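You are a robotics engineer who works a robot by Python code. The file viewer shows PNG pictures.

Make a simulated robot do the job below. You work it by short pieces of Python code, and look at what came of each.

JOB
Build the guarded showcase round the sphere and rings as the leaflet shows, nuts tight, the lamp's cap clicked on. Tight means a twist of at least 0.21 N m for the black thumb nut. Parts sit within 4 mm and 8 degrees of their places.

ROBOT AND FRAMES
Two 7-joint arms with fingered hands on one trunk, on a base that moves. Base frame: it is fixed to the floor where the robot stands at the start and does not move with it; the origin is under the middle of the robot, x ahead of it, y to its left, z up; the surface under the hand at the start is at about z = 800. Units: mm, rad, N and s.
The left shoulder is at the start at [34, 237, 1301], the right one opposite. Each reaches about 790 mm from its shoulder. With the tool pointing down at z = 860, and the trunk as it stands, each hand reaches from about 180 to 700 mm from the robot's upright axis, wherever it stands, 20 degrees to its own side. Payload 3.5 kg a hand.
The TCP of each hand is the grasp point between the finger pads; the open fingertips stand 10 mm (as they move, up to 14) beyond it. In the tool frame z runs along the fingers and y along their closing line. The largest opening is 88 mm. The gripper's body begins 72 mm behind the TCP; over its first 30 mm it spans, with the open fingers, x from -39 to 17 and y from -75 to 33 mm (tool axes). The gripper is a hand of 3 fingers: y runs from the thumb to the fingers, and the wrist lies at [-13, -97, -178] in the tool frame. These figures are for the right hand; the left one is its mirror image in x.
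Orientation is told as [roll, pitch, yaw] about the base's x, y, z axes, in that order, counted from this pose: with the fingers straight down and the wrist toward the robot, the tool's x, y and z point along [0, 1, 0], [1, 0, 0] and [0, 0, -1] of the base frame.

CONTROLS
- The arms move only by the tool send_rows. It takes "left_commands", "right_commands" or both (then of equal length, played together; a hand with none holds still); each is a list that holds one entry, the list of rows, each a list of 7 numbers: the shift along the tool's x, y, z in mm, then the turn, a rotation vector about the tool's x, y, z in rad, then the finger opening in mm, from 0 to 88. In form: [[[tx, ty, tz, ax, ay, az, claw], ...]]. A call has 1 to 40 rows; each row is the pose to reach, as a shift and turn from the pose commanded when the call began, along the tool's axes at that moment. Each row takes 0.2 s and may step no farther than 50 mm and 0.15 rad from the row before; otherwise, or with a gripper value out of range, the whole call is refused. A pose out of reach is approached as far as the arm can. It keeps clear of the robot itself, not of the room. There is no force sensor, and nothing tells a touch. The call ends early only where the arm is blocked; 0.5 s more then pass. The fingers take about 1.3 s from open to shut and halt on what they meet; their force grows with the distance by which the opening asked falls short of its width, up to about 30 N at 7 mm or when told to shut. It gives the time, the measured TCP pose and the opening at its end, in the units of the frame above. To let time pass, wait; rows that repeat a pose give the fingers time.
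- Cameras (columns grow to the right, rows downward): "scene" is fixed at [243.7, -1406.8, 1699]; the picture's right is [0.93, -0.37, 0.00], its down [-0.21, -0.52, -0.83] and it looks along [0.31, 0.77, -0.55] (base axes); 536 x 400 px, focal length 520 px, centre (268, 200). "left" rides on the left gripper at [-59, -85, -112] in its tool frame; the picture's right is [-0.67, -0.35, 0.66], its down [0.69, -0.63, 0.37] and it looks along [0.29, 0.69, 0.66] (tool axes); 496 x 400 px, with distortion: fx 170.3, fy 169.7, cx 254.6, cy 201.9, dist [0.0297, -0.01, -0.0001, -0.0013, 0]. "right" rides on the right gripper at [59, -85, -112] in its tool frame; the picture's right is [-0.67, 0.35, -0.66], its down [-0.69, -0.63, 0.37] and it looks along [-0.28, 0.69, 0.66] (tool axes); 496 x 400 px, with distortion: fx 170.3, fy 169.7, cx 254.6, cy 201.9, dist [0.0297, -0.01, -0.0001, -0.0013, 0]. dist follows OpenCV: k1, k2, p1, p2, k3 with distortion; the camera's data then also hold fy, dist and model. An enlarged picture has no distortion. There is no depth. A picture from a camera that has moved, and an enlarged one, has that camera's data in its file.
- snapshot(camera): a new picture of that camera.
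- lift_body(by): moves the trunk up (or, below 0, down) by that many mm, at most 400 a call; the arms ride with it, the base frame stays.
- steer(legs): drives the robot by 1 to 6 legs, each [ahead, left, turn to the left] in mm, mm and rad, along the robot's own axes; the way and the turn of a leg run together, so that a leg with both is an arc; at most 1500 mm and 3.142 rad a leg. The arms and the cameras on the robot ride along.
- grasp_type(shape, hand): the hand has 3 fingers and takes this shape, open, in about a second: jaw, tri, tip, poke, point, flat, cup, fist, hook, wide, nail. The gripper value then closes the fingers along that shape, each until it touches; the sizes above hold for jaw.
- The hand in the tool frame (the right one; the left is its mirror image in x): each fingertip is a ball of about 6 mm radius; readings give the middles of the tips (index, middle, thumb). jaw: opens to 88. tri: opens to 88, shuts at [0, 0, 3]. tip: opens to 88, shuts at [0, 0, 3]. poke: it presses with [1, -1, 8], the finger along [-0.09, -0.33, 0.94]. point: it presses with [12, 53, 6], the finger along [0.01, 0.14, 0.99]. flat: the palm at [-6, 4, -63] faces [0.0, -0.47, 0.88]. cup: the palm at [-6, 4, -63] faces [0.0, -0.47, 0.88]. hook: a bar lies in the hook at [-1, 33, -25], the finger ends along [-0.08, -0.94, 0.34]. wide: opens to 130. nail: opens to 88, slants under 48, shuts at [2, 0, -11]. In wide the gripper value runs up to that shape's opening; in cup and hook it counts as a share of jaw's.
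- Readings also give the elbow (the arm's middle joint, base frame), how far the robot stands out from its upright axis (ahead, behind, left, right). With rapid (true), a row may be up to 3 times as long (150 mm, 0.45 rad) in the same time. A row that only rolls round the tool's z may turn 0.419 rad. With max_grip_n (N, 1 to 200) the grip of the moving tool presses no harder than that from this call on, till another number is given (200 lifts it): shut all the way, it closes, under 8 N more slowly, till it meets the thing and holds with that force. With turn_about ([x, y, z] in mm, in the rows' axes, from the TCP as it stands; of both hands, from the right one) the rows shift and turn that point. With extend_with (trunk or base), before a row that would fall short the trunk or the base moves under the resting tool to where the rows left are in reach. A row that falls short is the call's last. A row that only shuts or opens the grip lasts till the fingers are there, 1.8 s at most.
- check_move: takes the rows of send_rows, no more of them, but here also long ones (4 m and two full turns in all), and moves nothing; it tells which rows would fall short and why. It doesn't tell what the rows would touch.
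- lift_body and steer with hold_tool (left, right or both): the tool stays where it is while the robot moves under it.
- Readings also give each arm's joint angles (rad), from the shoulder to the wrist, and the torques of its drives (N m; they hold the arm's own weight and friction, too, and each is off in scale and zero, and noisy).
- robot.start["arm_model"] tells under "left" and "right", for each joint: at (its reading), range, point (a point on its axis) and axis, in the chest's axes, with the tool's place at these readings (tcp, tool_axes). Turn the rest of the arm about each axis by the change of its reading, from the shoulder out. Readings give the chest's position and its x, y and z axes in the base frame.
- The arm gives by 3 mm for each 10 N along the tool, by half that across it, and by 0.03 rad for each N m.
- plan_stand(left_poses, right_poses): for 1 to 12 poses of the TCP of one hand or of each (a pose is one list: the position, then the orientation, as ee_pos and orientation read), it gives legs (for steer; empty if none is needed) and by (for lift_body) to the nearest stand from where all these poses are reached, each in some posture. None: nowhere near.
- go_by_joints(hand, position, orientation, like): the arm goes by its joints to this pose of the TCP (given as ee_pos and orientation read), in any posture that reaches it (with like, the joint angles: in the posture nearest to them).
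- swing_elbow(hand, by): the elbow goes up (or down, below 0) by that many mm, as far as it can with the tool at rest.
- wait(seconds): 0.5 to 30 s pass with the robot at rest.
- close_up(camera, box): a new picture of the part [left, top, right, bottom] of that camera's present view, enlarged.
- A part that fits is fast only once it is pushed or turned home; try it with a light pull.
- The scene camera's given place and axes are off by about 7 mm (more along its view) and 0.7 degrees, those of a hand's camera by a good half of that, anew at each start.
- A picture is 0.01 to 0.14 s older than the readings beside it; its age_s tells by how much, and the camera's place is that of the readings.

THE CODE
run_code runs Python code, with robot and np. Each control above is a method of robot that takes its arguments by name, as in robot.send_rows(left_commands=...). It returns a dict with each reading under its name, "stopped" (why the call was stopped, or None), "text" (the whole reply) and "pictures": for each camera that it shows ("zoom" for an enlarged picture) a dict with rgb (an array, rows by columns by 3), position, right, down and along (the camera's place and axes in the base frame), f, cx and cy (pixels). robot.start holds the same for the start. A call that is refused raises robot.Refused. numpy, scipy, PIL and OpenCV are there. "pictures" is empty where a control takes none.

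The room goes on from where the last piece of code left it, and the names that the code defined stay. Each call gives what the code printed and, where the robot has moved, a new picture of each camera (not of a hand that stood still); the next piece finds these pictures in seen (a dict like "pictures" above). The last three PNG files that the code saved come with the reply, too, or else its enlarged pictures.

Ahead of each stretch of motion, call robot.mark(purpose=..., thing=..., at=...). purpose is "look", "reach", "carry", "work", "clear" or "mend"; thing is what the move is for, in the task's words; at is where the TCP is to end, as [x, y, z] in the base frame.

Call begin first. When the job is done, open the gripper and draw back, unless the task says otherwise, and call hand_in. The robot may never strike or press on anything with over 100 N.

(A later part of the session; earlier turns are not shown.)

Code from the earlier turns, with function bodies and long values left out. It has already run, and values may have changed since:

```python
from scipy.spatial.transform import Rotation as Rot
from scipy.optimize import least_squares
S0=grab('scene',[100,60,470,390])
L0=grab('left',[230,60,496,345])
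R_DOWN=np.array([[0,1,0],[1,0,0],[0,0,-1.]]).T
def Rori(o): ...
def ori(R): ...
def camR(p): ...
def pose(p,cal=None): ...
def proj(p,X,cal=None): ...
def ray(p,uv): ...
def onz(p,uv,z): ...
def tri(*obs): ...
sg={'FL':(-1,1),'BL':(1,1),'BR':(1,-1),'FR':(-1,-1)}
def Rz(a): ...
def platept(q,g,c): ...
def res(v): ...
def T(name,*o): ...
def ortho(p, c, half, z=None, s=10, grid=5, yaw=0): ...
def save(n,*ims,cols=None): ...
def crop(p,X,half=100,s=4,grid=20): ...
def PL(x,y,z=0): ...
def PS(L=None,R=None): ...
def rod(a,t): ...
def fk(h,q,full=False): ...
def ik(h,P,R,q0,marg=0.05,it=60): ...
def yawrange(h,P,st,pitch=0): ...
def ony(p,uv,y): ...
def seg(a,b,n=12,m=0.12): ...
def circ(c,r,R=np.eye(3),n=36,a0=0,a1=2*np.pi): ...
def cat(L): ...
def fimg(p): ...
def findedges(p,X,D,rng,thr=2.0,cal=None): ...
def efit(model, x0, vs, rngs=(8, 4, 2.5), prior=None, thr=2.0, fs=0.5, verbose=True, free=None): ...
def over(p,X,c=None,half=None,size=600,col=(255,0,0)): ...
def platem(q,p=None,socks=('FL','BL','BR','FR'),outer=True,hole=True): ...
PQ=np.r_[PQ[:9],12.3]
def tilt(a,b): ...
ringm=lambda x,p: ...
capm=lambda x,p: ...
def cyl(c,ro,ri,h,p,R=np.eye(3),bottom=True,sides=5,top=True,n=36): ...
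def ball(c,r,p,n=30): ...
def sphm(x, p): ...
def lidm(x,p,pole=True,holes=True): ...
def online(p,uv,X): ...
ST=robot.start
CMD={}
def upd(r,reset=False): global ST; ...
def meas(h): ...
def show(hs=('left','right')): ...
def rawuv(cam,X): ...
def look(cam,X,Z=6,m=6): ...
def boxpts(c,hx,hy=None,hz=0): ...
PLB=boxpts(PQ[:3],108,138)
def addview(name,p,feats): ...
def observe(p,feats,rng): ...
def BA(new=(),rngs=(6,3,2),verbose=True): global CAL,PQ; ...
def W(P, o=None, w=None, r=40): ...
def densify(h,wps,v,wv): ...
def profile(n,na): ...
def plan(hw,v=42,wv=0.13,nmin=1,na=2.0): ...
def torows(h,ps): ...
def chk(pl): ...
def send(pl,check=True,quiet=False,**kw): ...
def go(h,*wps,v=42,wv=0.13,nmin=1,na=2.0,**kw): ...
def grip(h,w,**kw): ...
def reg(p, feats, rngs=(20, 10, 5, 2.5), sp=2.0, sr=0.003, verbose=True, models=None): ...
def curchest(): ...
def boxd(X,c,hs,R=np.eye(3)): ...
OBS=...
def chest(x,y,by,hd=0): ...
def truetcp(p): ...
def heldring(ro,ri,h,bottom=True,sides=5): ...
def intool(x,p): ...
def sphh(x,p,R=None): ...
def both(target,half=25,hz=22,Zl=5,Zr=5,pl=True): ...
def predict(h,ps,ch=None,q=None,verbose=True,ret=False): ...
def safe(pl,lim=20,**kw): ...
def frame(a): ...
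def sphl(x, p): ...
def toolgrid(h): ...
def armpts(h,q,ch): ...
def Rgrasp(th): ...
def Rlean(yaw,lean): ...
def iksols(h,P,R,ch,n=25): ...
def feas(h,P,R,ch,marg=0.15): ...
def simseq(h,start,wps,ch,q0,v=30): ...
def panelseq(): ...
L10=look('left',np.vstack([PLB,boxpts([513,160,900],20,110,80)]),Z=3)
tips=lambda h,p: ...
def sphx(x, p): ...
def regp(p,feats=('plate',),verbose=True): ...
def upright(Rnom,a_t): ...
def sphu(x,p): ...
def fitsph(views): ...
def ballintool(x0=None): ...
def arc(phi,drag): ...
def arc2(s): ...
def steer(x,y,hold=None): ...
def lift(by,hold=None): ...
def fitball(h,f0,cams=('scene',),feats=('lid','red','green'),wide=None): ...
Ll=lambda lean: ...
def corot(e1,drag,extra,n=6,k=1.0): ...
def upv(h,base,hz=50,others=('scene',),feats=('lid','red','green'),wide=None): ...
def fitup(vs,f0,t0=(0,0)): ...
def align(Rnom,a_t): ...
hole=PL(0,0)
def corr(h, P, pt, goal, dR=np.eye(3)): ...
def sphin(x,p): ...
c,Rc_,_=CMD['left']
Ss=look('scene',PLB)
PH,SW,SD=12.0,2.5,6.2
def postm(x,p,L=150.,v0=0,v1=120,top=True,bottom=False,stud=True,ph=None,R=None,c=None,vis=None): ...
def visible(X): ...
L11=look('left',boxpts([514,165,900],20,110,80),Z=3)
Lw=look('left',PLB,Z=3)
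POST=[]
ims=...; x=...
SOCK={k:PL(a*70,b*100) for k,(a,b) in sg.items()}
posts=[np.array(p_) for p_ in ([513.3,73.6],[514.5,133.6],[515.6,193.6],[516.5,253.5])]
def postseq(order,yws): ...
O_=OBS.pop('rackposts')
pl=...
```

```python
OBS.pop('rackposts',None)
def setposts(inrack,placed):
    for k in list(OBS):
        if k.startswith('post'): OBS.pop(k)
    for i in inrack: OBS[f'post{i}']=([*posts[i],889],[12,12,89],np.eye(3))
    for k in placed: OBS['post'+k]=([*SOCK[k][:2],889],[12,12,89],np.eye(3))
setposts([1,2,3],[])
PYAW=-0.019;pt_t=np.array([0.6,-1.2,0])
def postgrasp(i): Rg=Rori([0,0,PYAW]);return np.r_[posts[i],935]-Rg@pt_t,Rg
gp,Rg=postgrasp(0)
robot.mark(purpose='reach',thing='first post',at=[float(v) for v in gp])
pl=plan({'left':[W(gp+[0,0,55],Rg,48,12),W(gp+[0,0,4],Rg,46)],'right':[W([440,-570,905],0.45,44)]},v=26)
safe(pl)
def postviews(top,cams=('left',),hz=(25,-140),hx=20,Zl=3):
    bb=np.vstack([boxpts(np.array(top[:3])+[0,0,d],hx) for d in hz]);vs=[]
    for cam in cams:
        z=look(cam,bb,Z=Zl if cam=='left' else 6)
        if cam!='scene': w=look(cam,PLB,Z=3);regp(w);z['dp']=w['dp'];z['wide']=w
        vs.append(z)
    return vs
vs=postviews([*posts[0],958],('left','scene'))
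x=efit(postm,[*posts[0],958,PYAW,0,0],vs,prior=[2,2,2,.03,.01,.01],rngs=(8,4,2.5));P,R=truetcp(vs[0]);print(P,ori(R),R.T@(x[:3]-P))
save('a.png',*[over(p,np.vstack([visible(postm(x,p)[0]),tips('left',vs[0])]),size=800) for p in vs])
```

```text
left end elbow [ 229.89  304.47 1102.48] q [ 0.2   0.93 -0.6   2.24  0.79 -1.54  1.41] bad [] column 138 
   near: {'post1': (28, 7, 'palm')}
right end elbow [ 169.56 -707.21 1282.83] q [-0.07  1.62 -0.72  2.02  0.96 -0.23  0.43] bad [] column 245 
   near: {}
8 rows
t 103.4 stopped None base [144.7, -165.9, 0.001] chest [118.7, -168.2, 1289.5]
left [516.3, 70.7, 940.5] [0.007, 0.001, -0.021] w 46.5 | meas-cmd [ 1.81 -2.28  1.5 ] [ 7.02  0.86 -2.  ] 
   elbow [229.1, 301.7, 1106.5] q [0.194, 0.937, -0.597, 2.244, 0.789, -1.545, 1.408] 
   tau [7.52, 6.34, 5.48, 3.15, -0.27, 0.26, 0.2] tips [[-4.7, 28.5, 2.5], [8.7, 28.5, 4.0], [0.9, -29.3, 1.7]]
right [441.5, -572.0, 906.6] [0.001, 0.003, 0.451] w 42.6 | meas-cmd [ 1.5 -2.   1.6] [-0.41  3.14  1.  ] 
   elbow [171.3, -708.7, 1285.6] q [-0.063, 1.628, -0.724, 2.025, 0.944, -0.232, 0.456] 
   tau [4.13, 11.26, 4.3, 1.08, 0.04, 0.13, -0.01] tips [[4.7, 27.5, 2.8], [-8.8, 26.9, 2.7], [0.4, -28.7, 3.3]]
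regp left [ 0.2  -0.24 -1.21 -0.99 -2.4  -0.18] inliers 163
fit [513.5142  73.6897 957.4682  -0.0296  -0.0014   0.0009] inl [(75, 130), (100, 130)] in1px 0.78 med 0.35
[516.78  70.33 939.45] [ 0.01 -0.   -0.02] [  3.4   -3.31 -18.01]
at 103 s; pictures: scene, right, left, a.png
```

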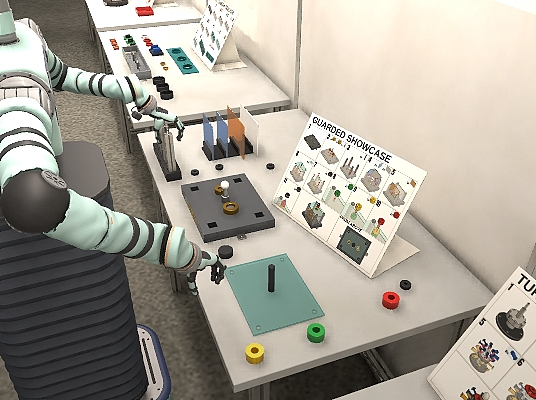

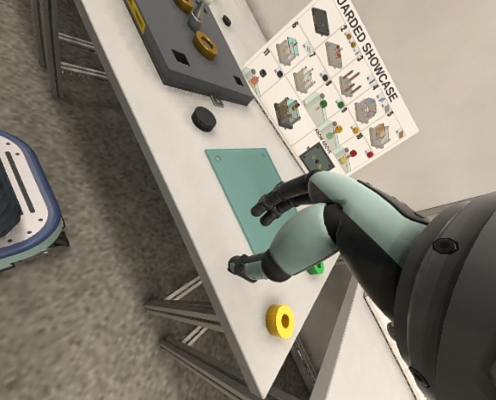

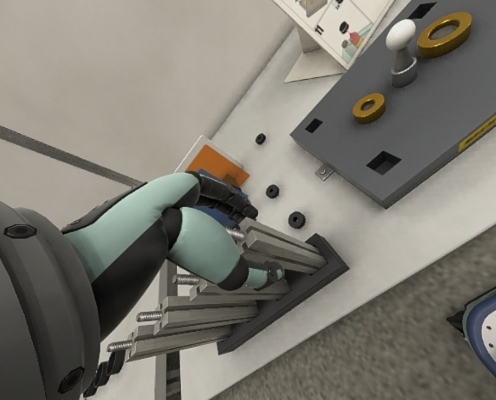

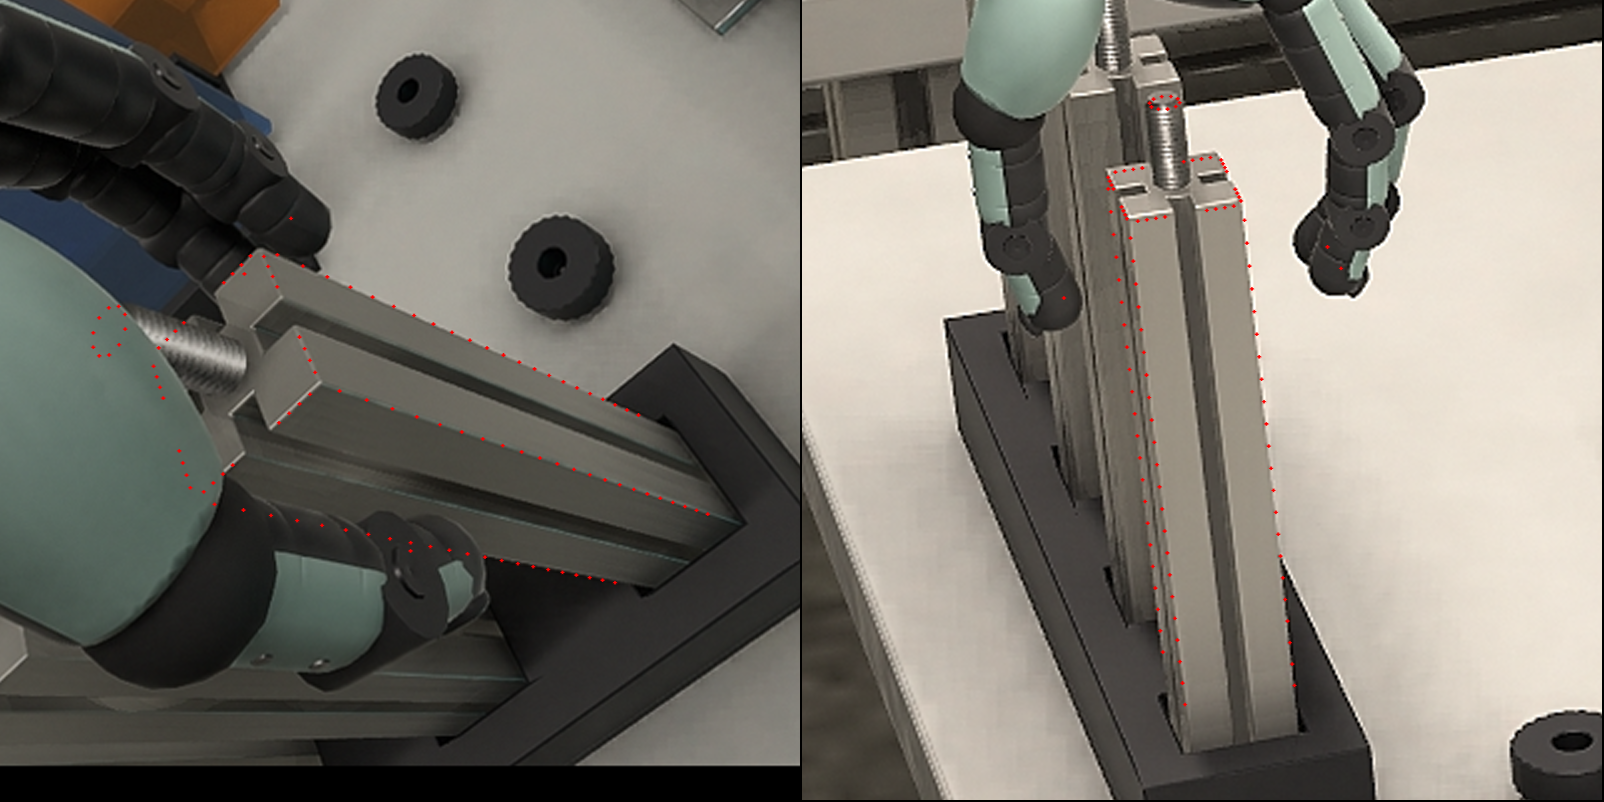

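```python
def servo(h,P,R,Pd,Rd):
    c,Rc_,_=CMD[h];dR=Rd@R.T;return c+(np.array(Pd)-P),dR@Rc_
c2,R2_=servo('left',P,R,np.r_[x[:2],935]-Rg@pt_t,Rg)
send({'left':[(c2,R2_,36),(c2,R2_,0)]},max_grip_n=18)
vs=postviews([*posts[0],958],('left','scene'))
x=efit(postm,x,vs,prior=[2,2,2,.03,.01,.01],rngs=(8,4,2.5));P,R=truetcp(vs[0]);print(P,ori(R),R.T@(x[:3]-P))
def heldof(x,P,R): return R.T@(x[:3]-P),R.T@tilt(x[4],x[5])@Rz(x[3])
top_t,Rp_t=heldof(x,P,R)
save('a.png',*[over(p,np.vstack([visible(postm(x,p)[0]),tips('left',vs[0])]),size=800) for p in vs])
```

```text
2 rows
t 105.7 stopped None base [144.7, -165.9, 0.001] chest [119.1, -168.0, 1289.5]
left [515.6, 75.0, 935.2] [-0.002, 0.003, -0.021] w 12.1 | meas-cmd [ 3.19 -0.71  0.65] [ 4.09  1.49 -4.18] 
   elbow [227.3, 303.7, 1107.1] q [0.182, 0.946, -0.593, 2.234, 0.782, -1.513, 1.396] 
   tau [7.34, 5.93, 6.13, 3.18, -0.14, 0.29, 0.09] tips [[-8.1, 8.6, 3.4], [9.2, 9.8, 2.7], [0.5, -16.5, 2.5]]
regp left [ 0.38  0.11 -1.05  0.22 -1.29 -0.86] inliers 158
fit [515.3019  73.8981 957.0567  -0.0054  -0.0028   0.0456] inl [(28, 130), (54, 130)] in1px 0.57 med 0.68
[516.18  75.06 934.28] [-0.    0.   -0.02] [ -1.22  -0.89 -22.78]
at 106 s; pictures: scene, left, a.png
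```

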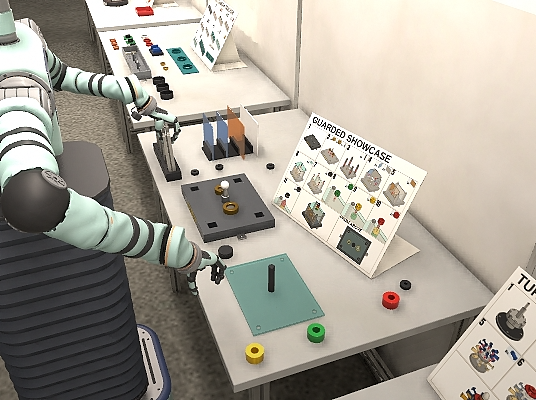

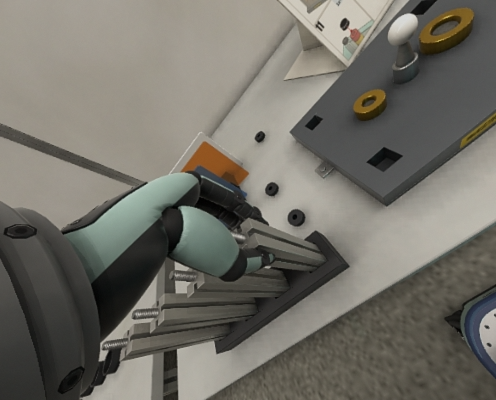

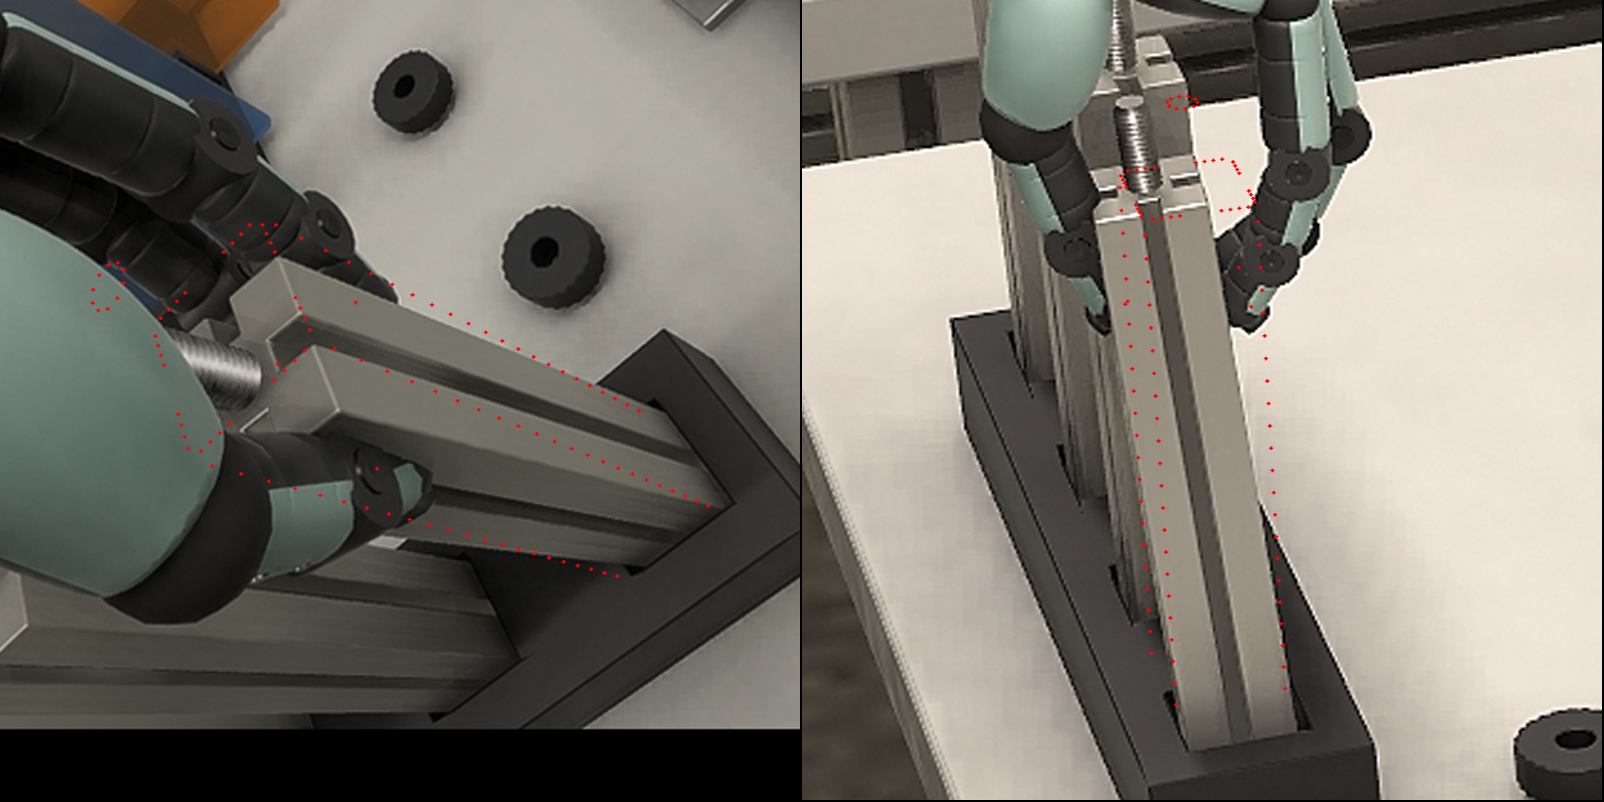

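```python
def score(model,x,vs,tol=0.8):
    n=0
    for p in vs:
        X,D=model(x,p);o,nn,ok=findedges(p,X,D,2.5);n+=(ok&(np.abs(((proj(p,X)-o)*nn).sum(1))<tol)).sum()
    return int(n)
def mfit(model,x0,vs,prior,spread,n=12,rngs=(8,4,2.5),seed=0):
    rs=np.random.RandomState(seed);res=[]
    for k in range(n):
        xi=np.array(x0,float)+(rs.randn(len(x0))*spread if k else 0)
        try: x=efit(model,xi,vs,prior=prior,rngs=rngs,verbose=False)
        except Exception as e: continue
        res.append((score(model,x,vs),x))
    res.sort(key=lambda r:-r[0]);x=efit(model,res[0][1],vs,prior=prior,rngs=(3,2));print('scores',[r[0] for r in res]);return x
x=mfit(postm,[506.5,74,957.3,-0.02,0,-0.05],vs,[3,3,2,.05,.03,.03],np.array([1.5,1,0.5,.02,.005,.012]))
top_t,Rp_t=heldof(x,P,R);print(top_t,Rot.from_matrix(Rp_t@np.linalg.inv(R_DOWN.T)).as_rotvec())
xx=efit(lambda x,p:postm(x,p,ph=x[6]),[*x,12],vs,prior=[1,1,1,.02,.01,.01,0.5],rngs=(4,2))
save('a.png',*[over(p,np.vstack([visible(postm(xx,p,ph=xx[6])[0]),tips('left',vs[0])]),size=800) for p in vs])
```

```text
fit [506.3028  73.9418 958.7934  -0.1063  -0.0057  -0.0509] inl [(64, 130), (87, 130)] in1px 0.90 med 0.28
scores [141, 138, 137, 136, 135, 135, 135, 134, 134, 129, 127, 84]
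[ -1.37  -9.89 -24.5 ] [-0.05 -0.    0.08]
fit [506.344   73.8417 958.7923  -0.1074  -0.0054  -0.05    11.9022] inl [(69, 130), (96, 130)] in1px 0.88 med 0.17
at 106 s; pictures: a.png
```

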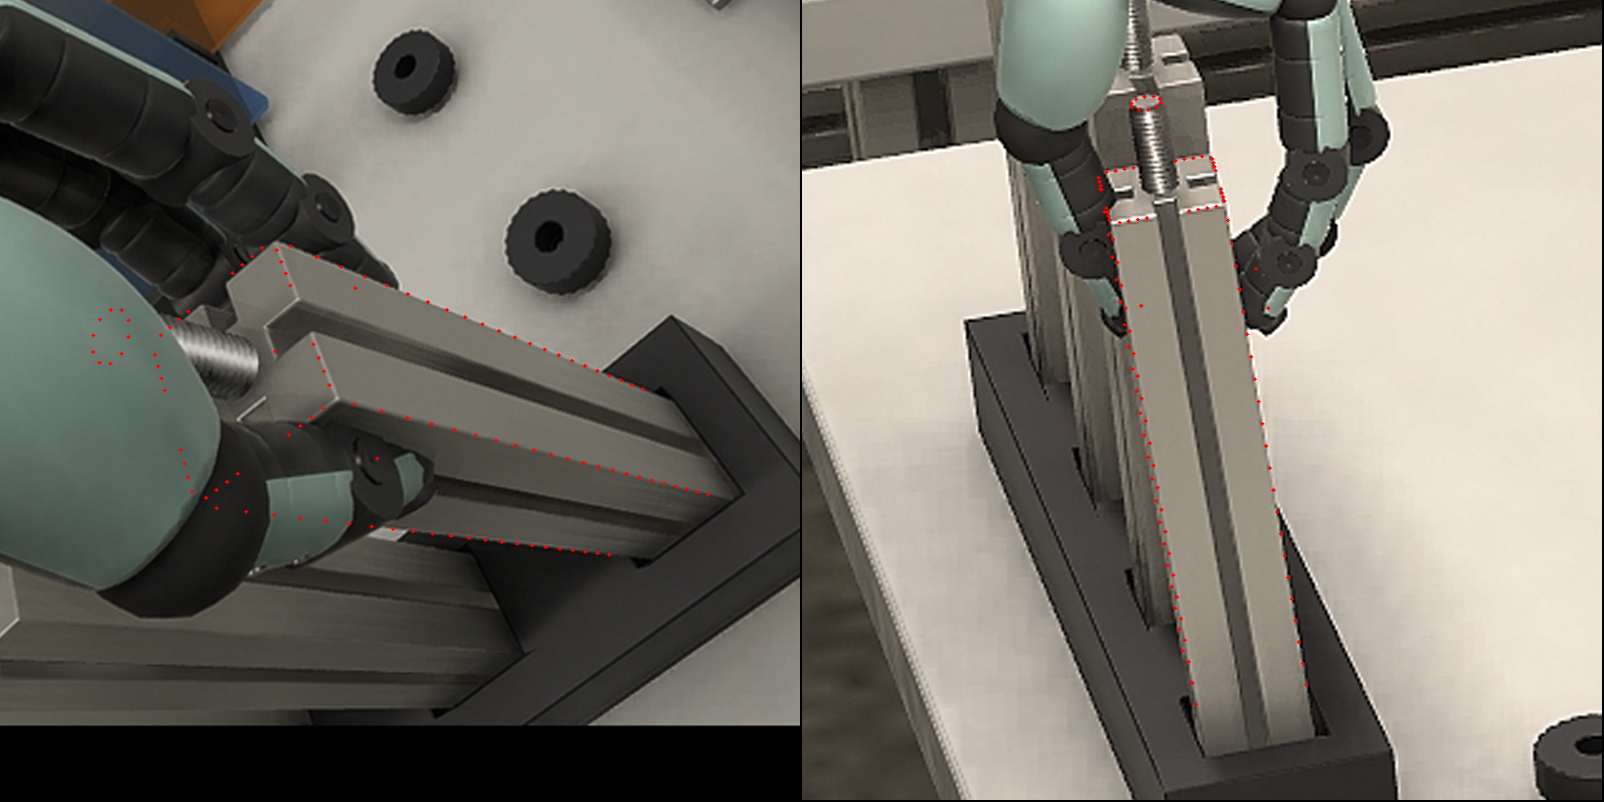

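```python
PH=11.9
top_t,Rp_t=heldof(xx,P,R)
def handfor(top,Rpost):
    Rh=Rpost@Rp_t.T;return np.array(top)-Rh@top_t,Rh
Pd,Rd=handfor([513.4,73.7,960],Rz(PYAW));c2,R2_=servo('left',P,R,Pd,Rd);print(Pd,ori(Rd))
robot.mark(purpose='carry',thing='first post to the rear right socket',at=[694,-270,935])
go('left',W(c2,R2_,0,2),W(c2+[0,0,38]),v=9,wv=0.04)
def fitheld(cams=('left','scene'),bottom=True,n=10,sp=1.0,L=None):
    global top_t,Rp_t
    P,R=meas('left');vs=postviews(P+R@top_t,cams,hz=(25,-155));P,R=truetcp(vs[0]);Rp=R@Rp_t
    yaw=np.arctan2(Rp[1,0],Rp[0,0]);x0=[*(P+R@top_t),yaw,-Rp[1,2],Rp[0,2]]
    m=lambda x,p:postm(x,p,L=PLEN,v1=PLEN-3 if bottom else 120,bottom=bottom)
    x=mfit(m,x0,vs,[3,3,2,.05,.03,.03],sp*np.array([1,1,1,.02,.008,.008]),n=n)
    top_t,Rp_t=heldof(x,P,R);ft=x[:3]-tilt(x[4],x[5])[:,2]*PLEN
    print('top in tool',top_t,'rel rot',Rot.from_matrix(Rp_t@R_DOWN).as_rotvec()*1e3,'foot',ft,'tcp',P)
    save('a.png',*[over(p,visible(m(x,p)[0]),size=640) for p in vs],*[over(p,visible(m(x,p)[0]),c=ft,half=p['f']*26/np.linalg.norm(ft-p['position']),size=640) for p in vs],cols=len(vs))
    return x,ft,P,R,vs
PLEN=151
x,ft,P,R,vs=fitheld(sp=1.5)
```

```text
[521.85  75.8  935.03] [0.   0.05 0.07]
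8 rows
t 107.6 stopped None base [144.7, -165.9, 0.001] chest [119.0, -168.1, 1289.5]
left [520.3, 74.8, 974.2] [-0.001, 0.044, 0.069] w 11.5 | meas-cmd [ 2.23 -1.66  0.89] [ 1.04 -7.48 -2.73] 
   elbow [251.0, 303.3, 1109.4] q [0.262, 0.93, -0.534, 2.285, 0.983, -1.772, 1.552] 
   tau [9.54, 5.92, 6.61, 3.31, -0.26, 0.12, 0.16] tips [[-5.8, 8.4, 3.4], [9.2, 9.8, 2.7], [0.5, -16.5, 2.5]]
regp left [-1.42  0.54 -0.5  -0.28 -1.51  2.4 ] inliers 156
fit [512.9255  73.6648 995.4921   0.0084  -0.009    0.0021] inl [(91, 170), (104, 170)] in1px 0.92 med 0.25
scores [174, 173, 173, 172, 172, 169, 169, 124, 82, 66]
top in tool [ -1.43  -7.   -21.41] rel rot [-39.95  -6.19  63.14] foot [512.6  72.3 844.5] tcp [518.9   75.49 973.8 ]
at 108 s; pictures: scene, left, a.png
```

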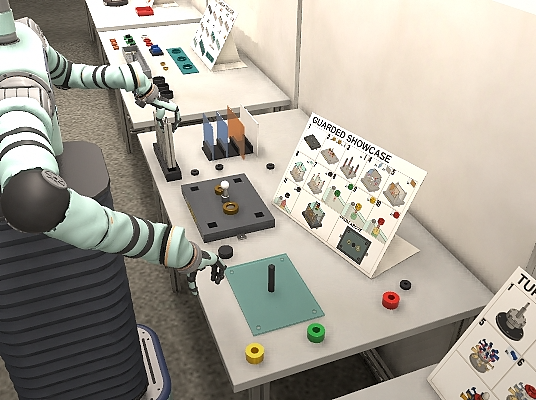

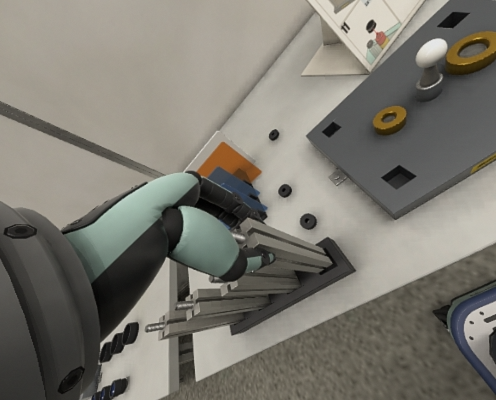

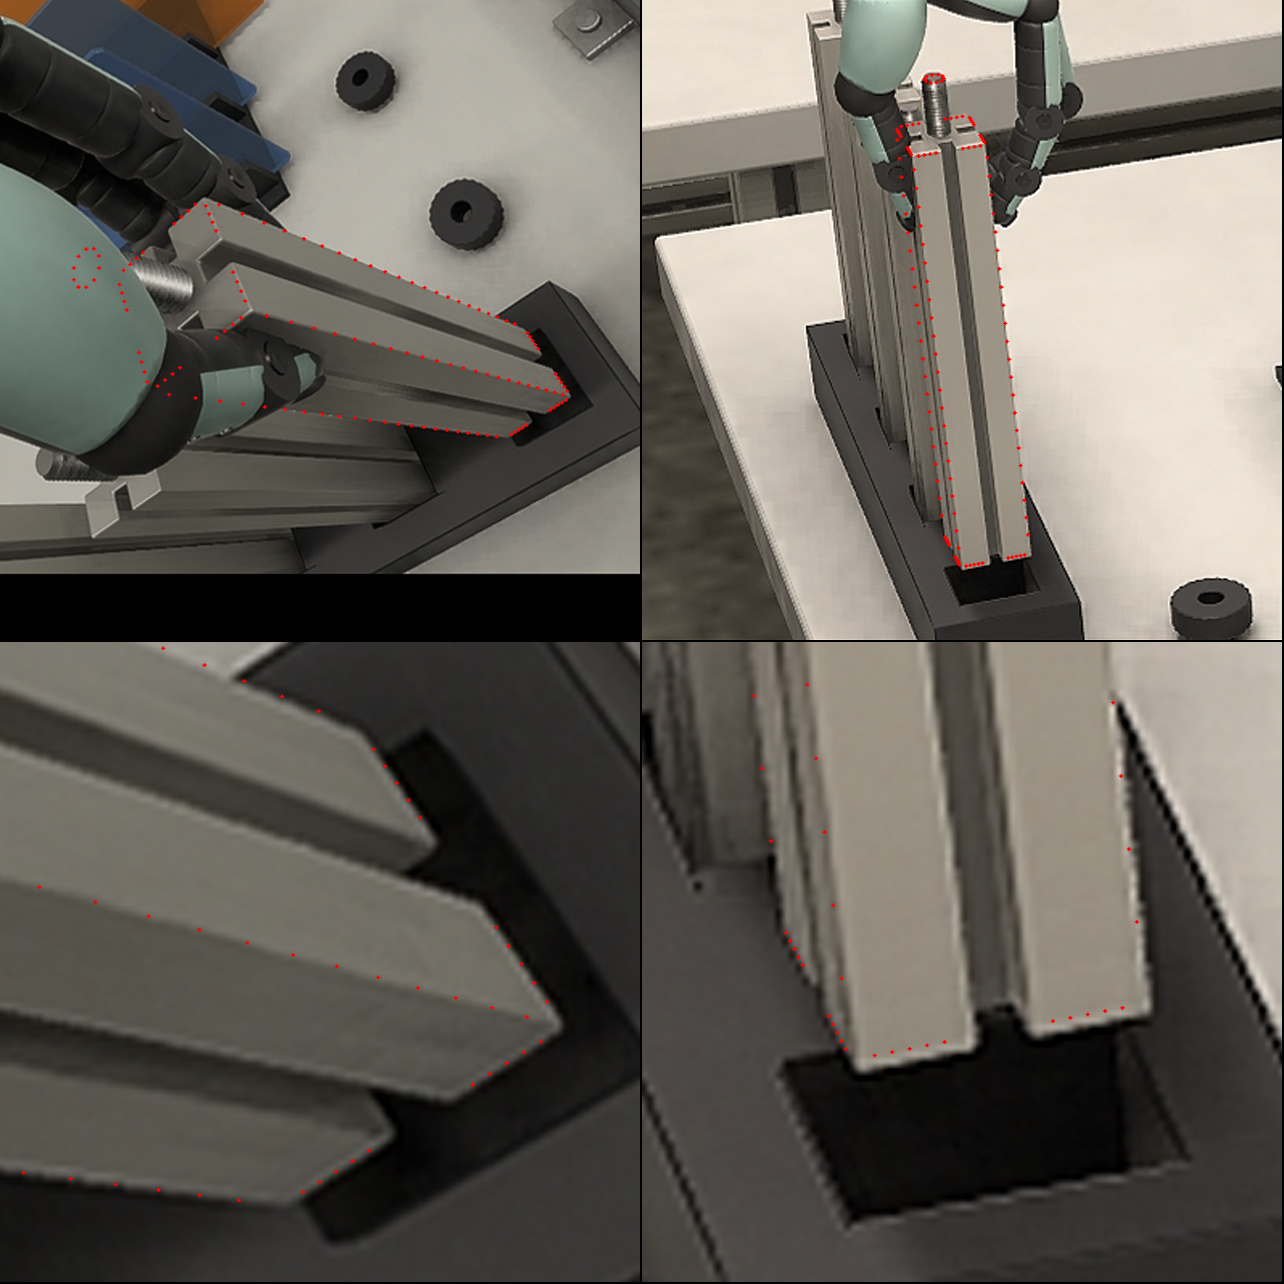

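```python
xx=efit(lambda x,p:postm(x,p,L=x[6],v1=148,bottom=True,ph=x[7]),[*x,151.8,11.9],vs,prior=[1,1,1,.02,.01,.01,2,0.3],rngs=(4,2))
PLEN=152
def posttarget(k,h_,yaw=None):
    return handfor(SOCK[k]+[0,0,h_+PLEN],Rz(PQ[3] if yaw is None else yaw))
Pd,Rd=posttarget('BR',6);c2,R2_=servo('left',P,R,Pd,Rd);print(Pd,ori(Rd))
c=CMD['left'][0]
pl=plan({'left':[W([590,0,c[2]+4],None,0,60),W([c2[0]+3,-105,c[2]+4],R2_,0,70),W(c2+[0,0,12],R2_,0,10),W(c2,R2_)]},v=34,na=3)
safe(pl)
x,ft,P,R,vs=fitheld();print(ft-SOCK['BR'],x[3]-PQ[3])
```

```text
fit [512.7499  73.4068 995.9116   0.0097  -0.0051  -0.0007 152.772   11.8716] inl [(94, 170), (110, 170)] in1px 0.95 med 0.20
[ 692.34 -268.45  966.37] [0.01 0.04 0.04]
left end elbow [ 424.81  -35.13 1166.25] q [ 1.15 -0.1  -0.88  0.82  0.75 -1.52  1.54] bad [] column 122 
   near: {'post1': (58, 0, 'palm')}
15 rows
t 111.8 stopped None base [144.7, -165.9, 0.001] chest [121.2, -170.2, 1289.1]
left [694.6, -267.4, 967.2] [0.008, 0.049, 0.048] w 11.5 | meas-cmd [3.08 0.08 1.32] [0.66 0.28 4.37] 
   elbow [436.6, -24.6, 1171.1] q [1.185, -0.056, -0.97, 0.867, 0.843, -1.538, 1.6] 
   tau [19.36, 1.06, 5.37, 3.13, -0.37, 0.21, 0.14] tips [[-5.8, 8.4, 3.4], [8.7, 9.0, 2.4], [-1.5, -15.9, 1.1]]
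regp left [-1.04  1.81  1.04 -5.81  0.12 -1.18] inliers 114
fit [ 687.2992 -267.7245  987.8844    0.0357   -0.0134    0.0087] inl [(78, 170), (106, 170)] in1px 0.95 med 0.19
scores [183, 183, 181, 181, 181, 180, 180, 179, 178, 127]
top in tool [ -1.04  -7.36 -19.7 ] rel rot [-40.2  -14.98  11.08] foot [ 685.98 -269.76  835.9 ] tcp [ 693.62 -266.35  967.85]
[-0.28  0.53  5.87] 0.05583714912862276
at 112 s; pictures: scene, left, a.png
```

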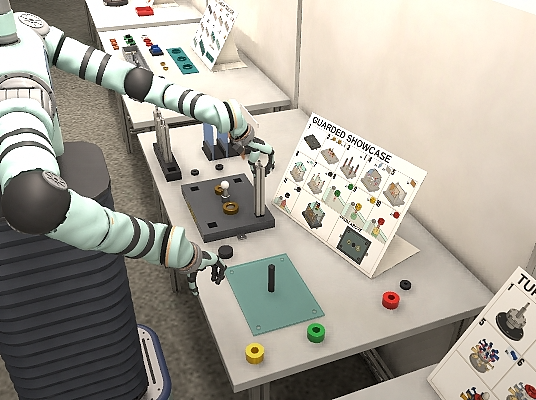

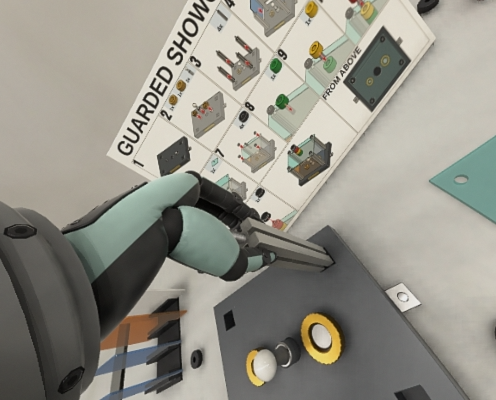

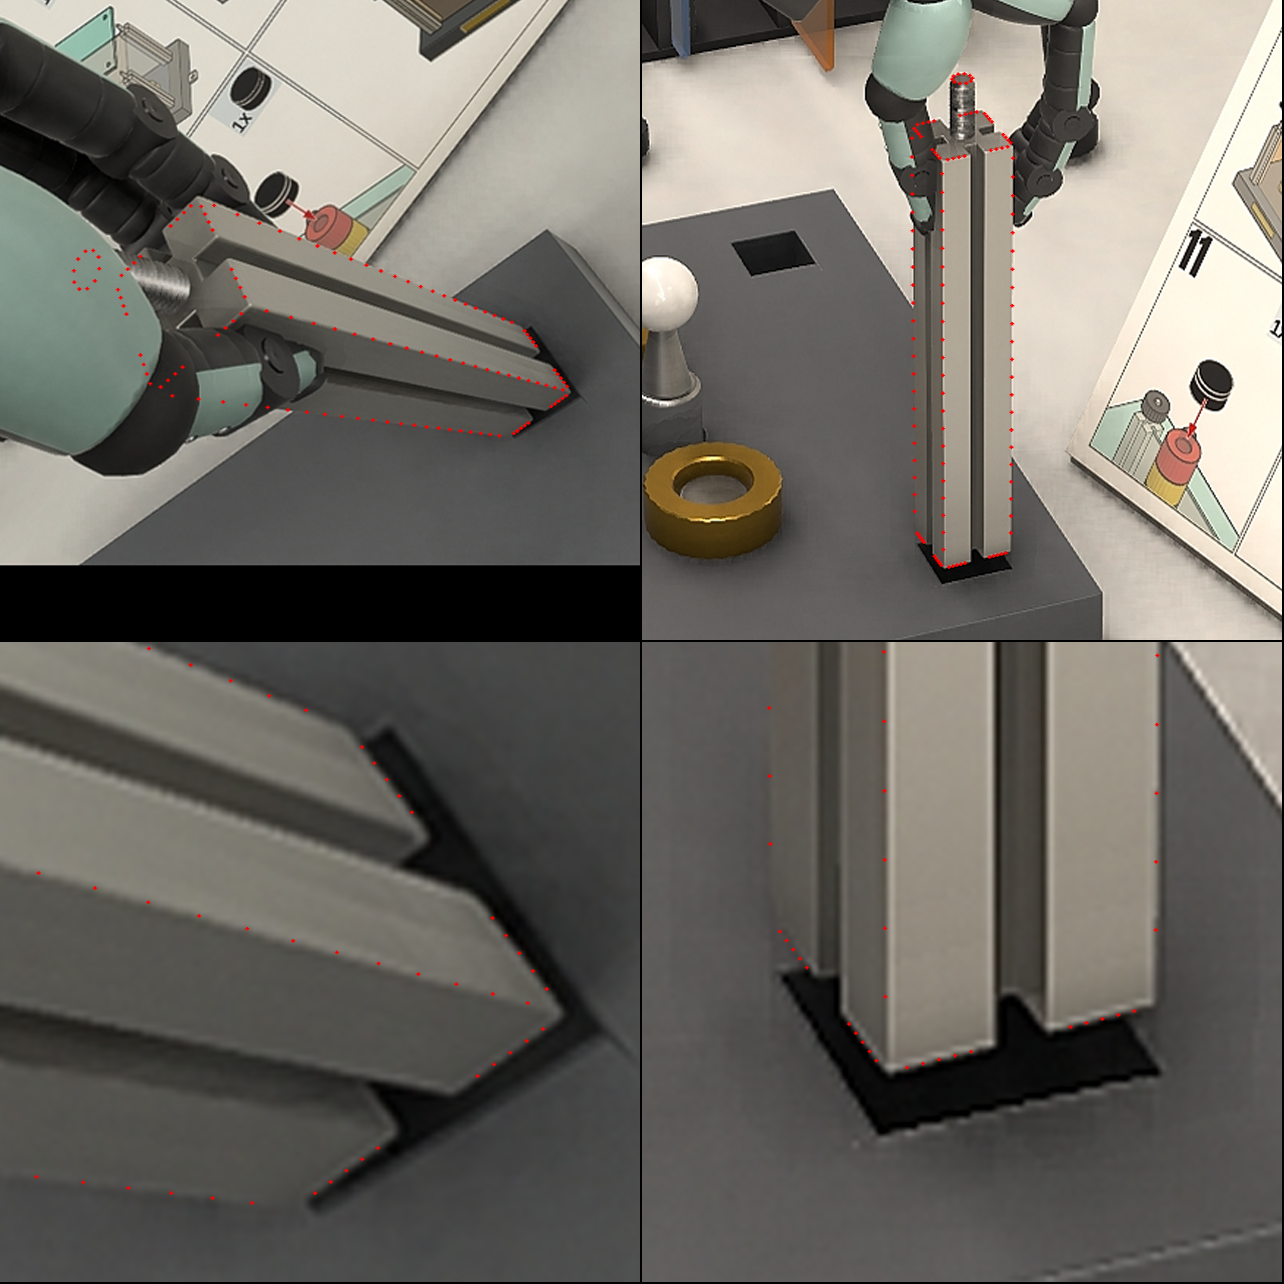

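```python
def localreg(p,XD,rngs=(3,2,1.5),thr=2.0):
    X,D=XD;tot=np.zeros(2)
    for rng in rngs:
        o,n,ok=findedges(p,X,D,rng,thr);r0=((proj(p,X)-o)*n).sum(1)[ok];nn=n[ok]
        s=least_squares(lambda d:np.r_[r0+nn@d,0.3*(d+tot)],np.zeros(2),loss='cauchy',f_scale=0.5)
        p['cx']+=s.x[0];p['cy']+=s.x[1];tot+=s.x
    print('local',p['cam'],tot,'n',ok.sum(),'med %.2f'%np.median(np.abs(s.fun[:-2])))
def sockedges(k,p,both=False):
    o,_=pose(p);v=Rz(-PQ[3])@(o-SOCK[k]);S=[]
    for d in ((1,0),(0,1),(-1,0),(0,-1)):
        d=np.array(d);t=np.array([-d[1],d[0]])
        if v[:2]@d>14 or both: S.append(seg(SOCK[k]+Rz(PQ[3])@np.r_[12.25*(d-t),0],SOCK[k]+Rz(PQ[3])@np.r_[12.25*(d+t),0],16,0.1))
    return cat(S)
def refine(k,x,vs):
    global top_t,Rp_t
    for p in vs: localreg(p,sockedges(k,p))
    m=lambda x,p:postm(x,p,L=PLEN,v1=PLEN-3,bottom=True)
    x=efit(m,x,vs,prior=[3,3,2,.05,.03,.03],rngs=(3,2,1.5));ft=x[:3]-tilt(x[4],x[5])[:,2]*PLEN
    print('foot-socket',ft-SOCK[k],'yaw err %.4f'%(x[3]-PQ[3]),'tilt',x[4:6]*1e3)
    return x,ft
x,ft=refine('BR',x,vs)
save('a.png',*[over(p,np.vstack([visible(postm(x,p,L=PLEN,v1=PLEN-3,bottom=True)[0]),sockedges('BR',p)[0]]),c=ft,half=p['f']*24/np.linalg.norm(ft-p['position']),size=800) for p in vs])
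```

```text
local left [0.54 0.62] n 22 med 0.03
local scene [-0.12 -0.43] n 32 med 0.05
fit [ 687.417  -267.5815  987.5971    0.0369   -0.014     0.0079] inl [(69, 170), (106, 170)] in1px 0.97 med 0.18
foot-socket [-0.05  0.58  5.58] yaw err 0.0570 tilt [-14.02   7.92]
at 112 s; pictures: a.png
```

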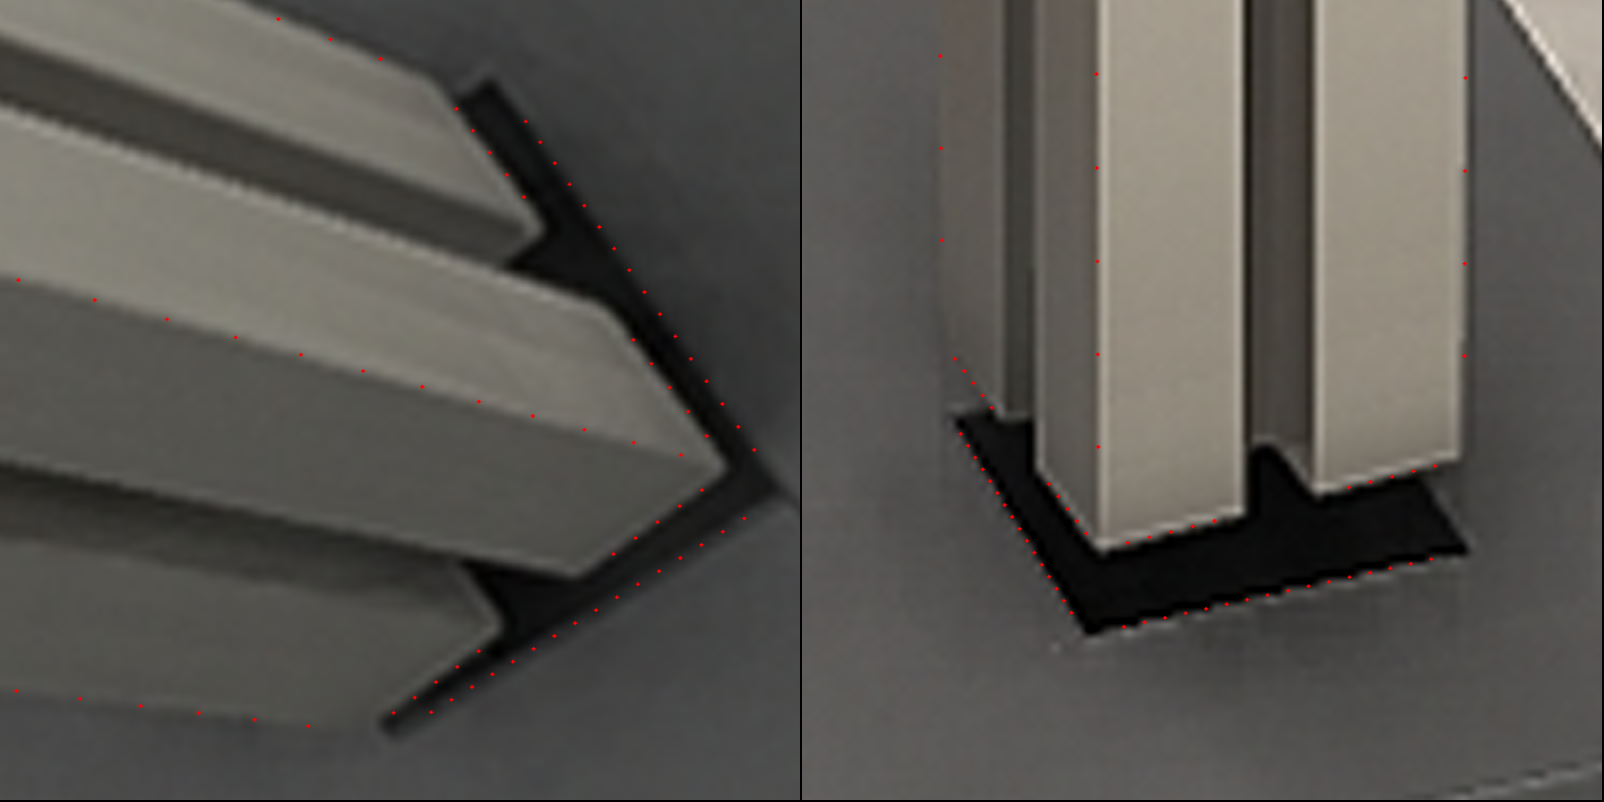

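```python
def postcorr(k,x,ft,P,h_,off=(0,0)):
    dR=Rz(PQ[3])@(tilt(x[4],x[5])@Rz(x[3])).T
    return corr('left',P,ft,SOCK[k]+[off[0],off[1],h_],dR)
c1,R1_=postcorr('BR',x,ft,P,2.2)
go('left',W(c1,R1_),v=3,wv=0.03)
x,ft,P,R,vs=fitheld(n=5,sp=0.6);x,ft=refine('BR',x,vs)
```

```text
4 rows
t 113.1 stopped None base [144.7, -165.9, 0.001] chest [121.4, -169.3, 1288.6]
left [692.4, -272.5, 964.0] [0.02, 0.042, -0.014] w 11.4 | meas-cmd [ 1.8  -2.22  1.42] [-0.98  1.79 -1.17] 
   elbow [444.0, -21.9, 1184.7] q [1.227, -0.028, -1.098, 0.869, 0.92, -1.461, 1.587] 
   tau [19.2, 2.01, 6.05, 2.52, -0.42, 0.05, 0.12] tips [[-4.9, 9.0, 3.3], [8.7, 9.0, 2.4], [-1.5, -15.9, 1.1]]
regp left [-0.81  2.18  0.36 -5.52  0.61 -3.13] inliers 122
fit [ 684.7582 -272.7329  984.9161   -0.0232    0.0032   -0.0034] inl [(88, 170), (96, 170)] in1px 0.96 med 0.22
scores [178, 175, 174, 173, 172]
top in tool [ -1.34  -7.81 -20.66] rel rot [-45.94 -11.06   5.45] foot [ 685.28 -272.24  832.92] tcp [ 691.71 -271.21  963.97]
local left [ 1.73 -1.27] n 25 med 0.06
local scene [ 0.52 -2.4 ] n 27 med 0.09
fit [ 684.5718 -272.5671  983.6282   -0.025     0.0105   -0.0062] inl [(76, 170), (86, 170)] in1px 0.95 med 0.19
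foot-socket [-0.76 -0.68  1.61] yaw err -0.0048 tilt [10.46 -6.17]
at 113 s; pictures: scene, left, a.png
```

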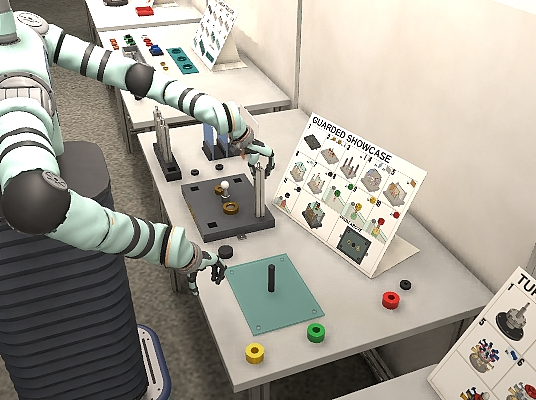

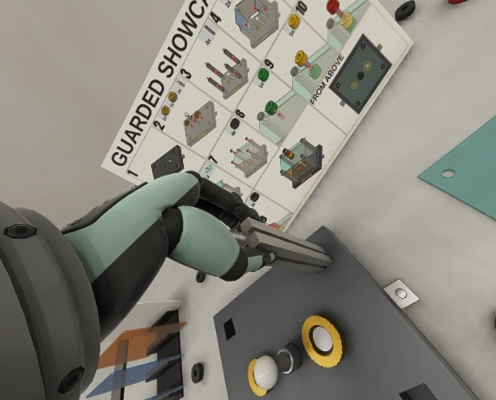

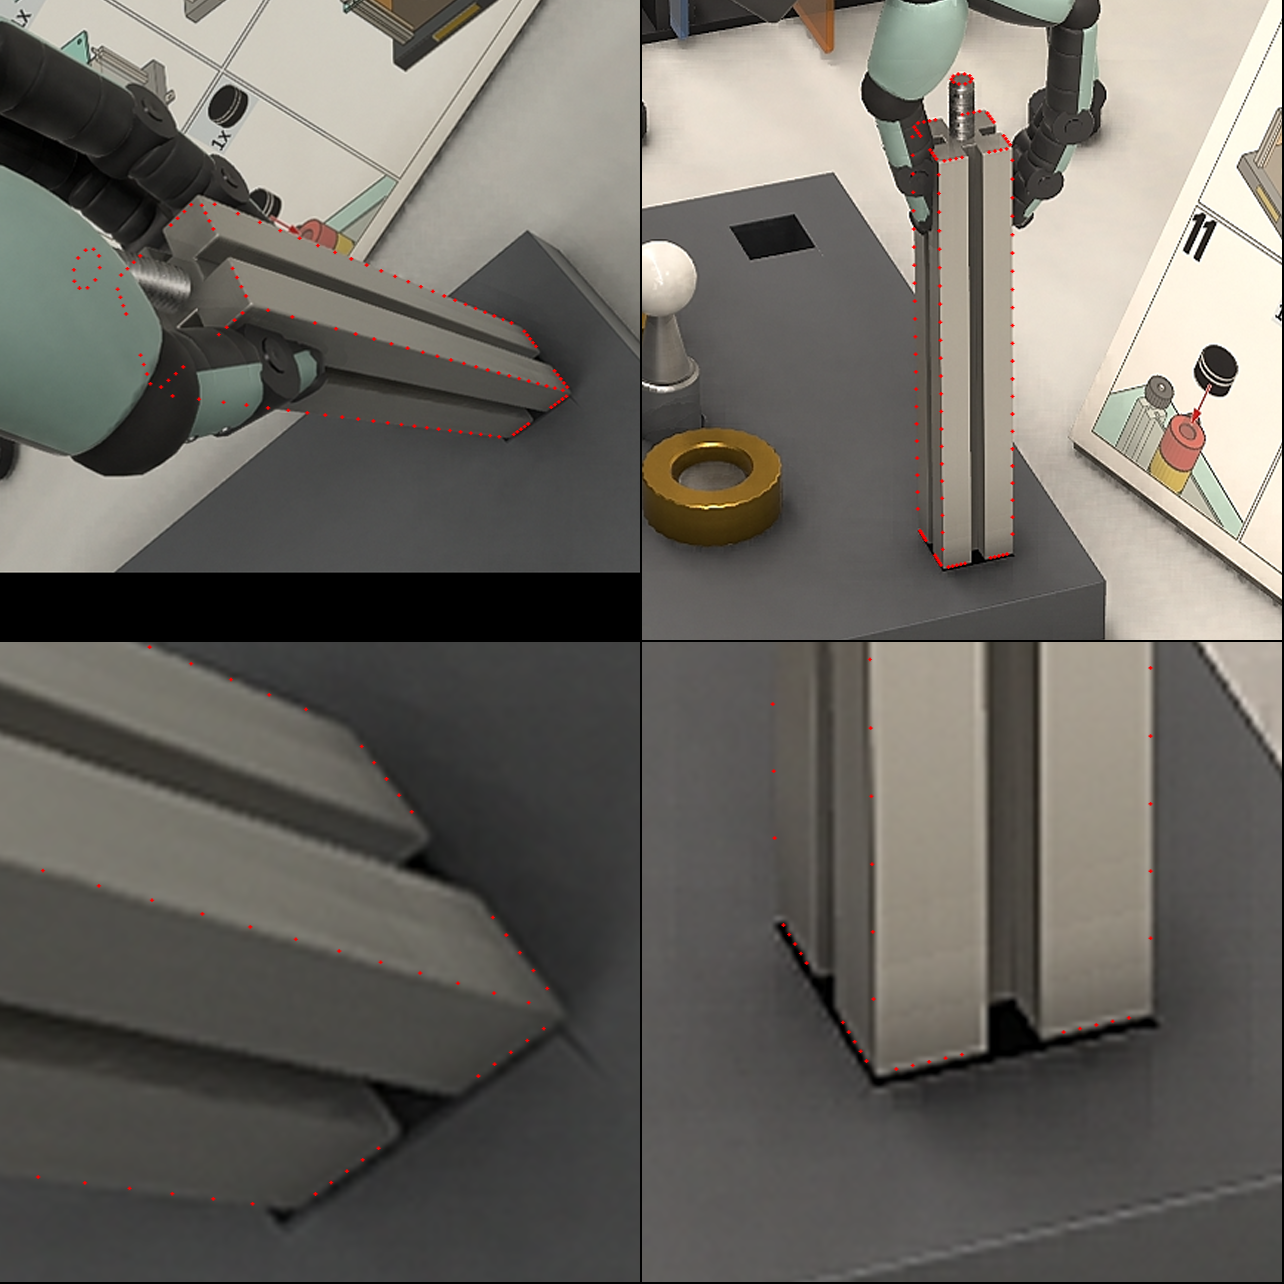

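```python
SOFF={}
for k in SOCK:
    p=dict(S0);localreg(p,sockedges(k,p,True));SOFF[k]=np.array([p['cx']-S0['cx'],p['cy']-S0['cy']])
def nearedges(k):
    a,b=sg[k];return cat([seg(PL(a*105,b*135),PL(a*105,b*60),16,0.03),seg(PL(a*105,b*135),PL(a*30,b*135),16,0.03)])
def refine(k,x,vs,sock=True):
    for p in vs:
        if p['cam']=='scene': p['cx']+=SOFF[k][0];p['cy']+=SOFF[k][1]
        elif sock: localreg(p,sockedges(k,p))
    m=lambda x,p:postm(x,p,L=PLEN,v1=PLEN-3,bottom=True)
    x=efit(m,x,vs,prior=[3,3,2,.05,.03,.03],rngs=(3,2,1.5));ft=x[:3]-tilt(x[4],x[5])[:,2]*PLEN
    print('foot-socket',ft-SOCK[k],'yaw err %.4f'%(x[3]-PQ[3]),'tilt',x[4:6]*1e3)
    return x,ft
c,Rc_,_=CMD['left']
go('left',W(c+[0.8,1.7,-0.8]),nmin=2)
x,ft,P,R,vs=fitheld(n=5,sp=0.6);x,ft=refine('BR',x,vs,False)
```

```text
local scene [ 0.1 -0. ] n 54 med 0.10
local scene [-0.   -0.09] n 55 med 0.12
local scene [ 0.03 -0.01] n 58 med 0.09
local scene [ 0.11 -0.04] n 61 med 0.16
2 rows
t 113.9 stopped None base [144.7, -165.9, 0.001] chest [121.3, -169.3, 1288.6]
left [690.9, -270.0, 962.3] [0.02, 0.042, -0.014] w 11.2 | meas-cmd [-0.5  -1.42  0.52] [-0.98  1.79 -1.17] 
   elbow [440.6, -18.2, 1181.5] q [1.223, -0.019, -1.096, 0.883, 0.922, -1.464, 1.587] 
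   tau [18.97, 1.66, 5.82, 2.68, -0.36, 0.23, 0.09] tips [[-4.3, 8.8, 3.2], [8.7, 9.0, 2.4], [-1.5, -15.9, 1.1]]
regp left [-0.17  2.21  1.11 -5.57  1.05 -2.36] inliers 120
fit [ 685.1542 -269.6829  984.8733   -0.021     0.014     0.0007] inl [(77, 170), (101, 170)] in1px 0.94 med 0.23
scores [167, 166, 165, 164, 162]
top in tool [ -0.84  -6.52 -21.65] rel rot [-41.98  -0.31   3.83] foot [ 685.04 -267.55  832.89] tcp [ 690.75 -268.63  962.98]
fit [ 685.1727 -269.6     984.7952   -0.0224    0.0135    0.0009] inl [(64, 170), (89, 170)] in1px 0.96 med 0.16
foot-socket [-1.22  2.75  2.78] yaw err -0.0023 tilt [13.54  0.86]
at 114 s; pictures: scene, a.png
```

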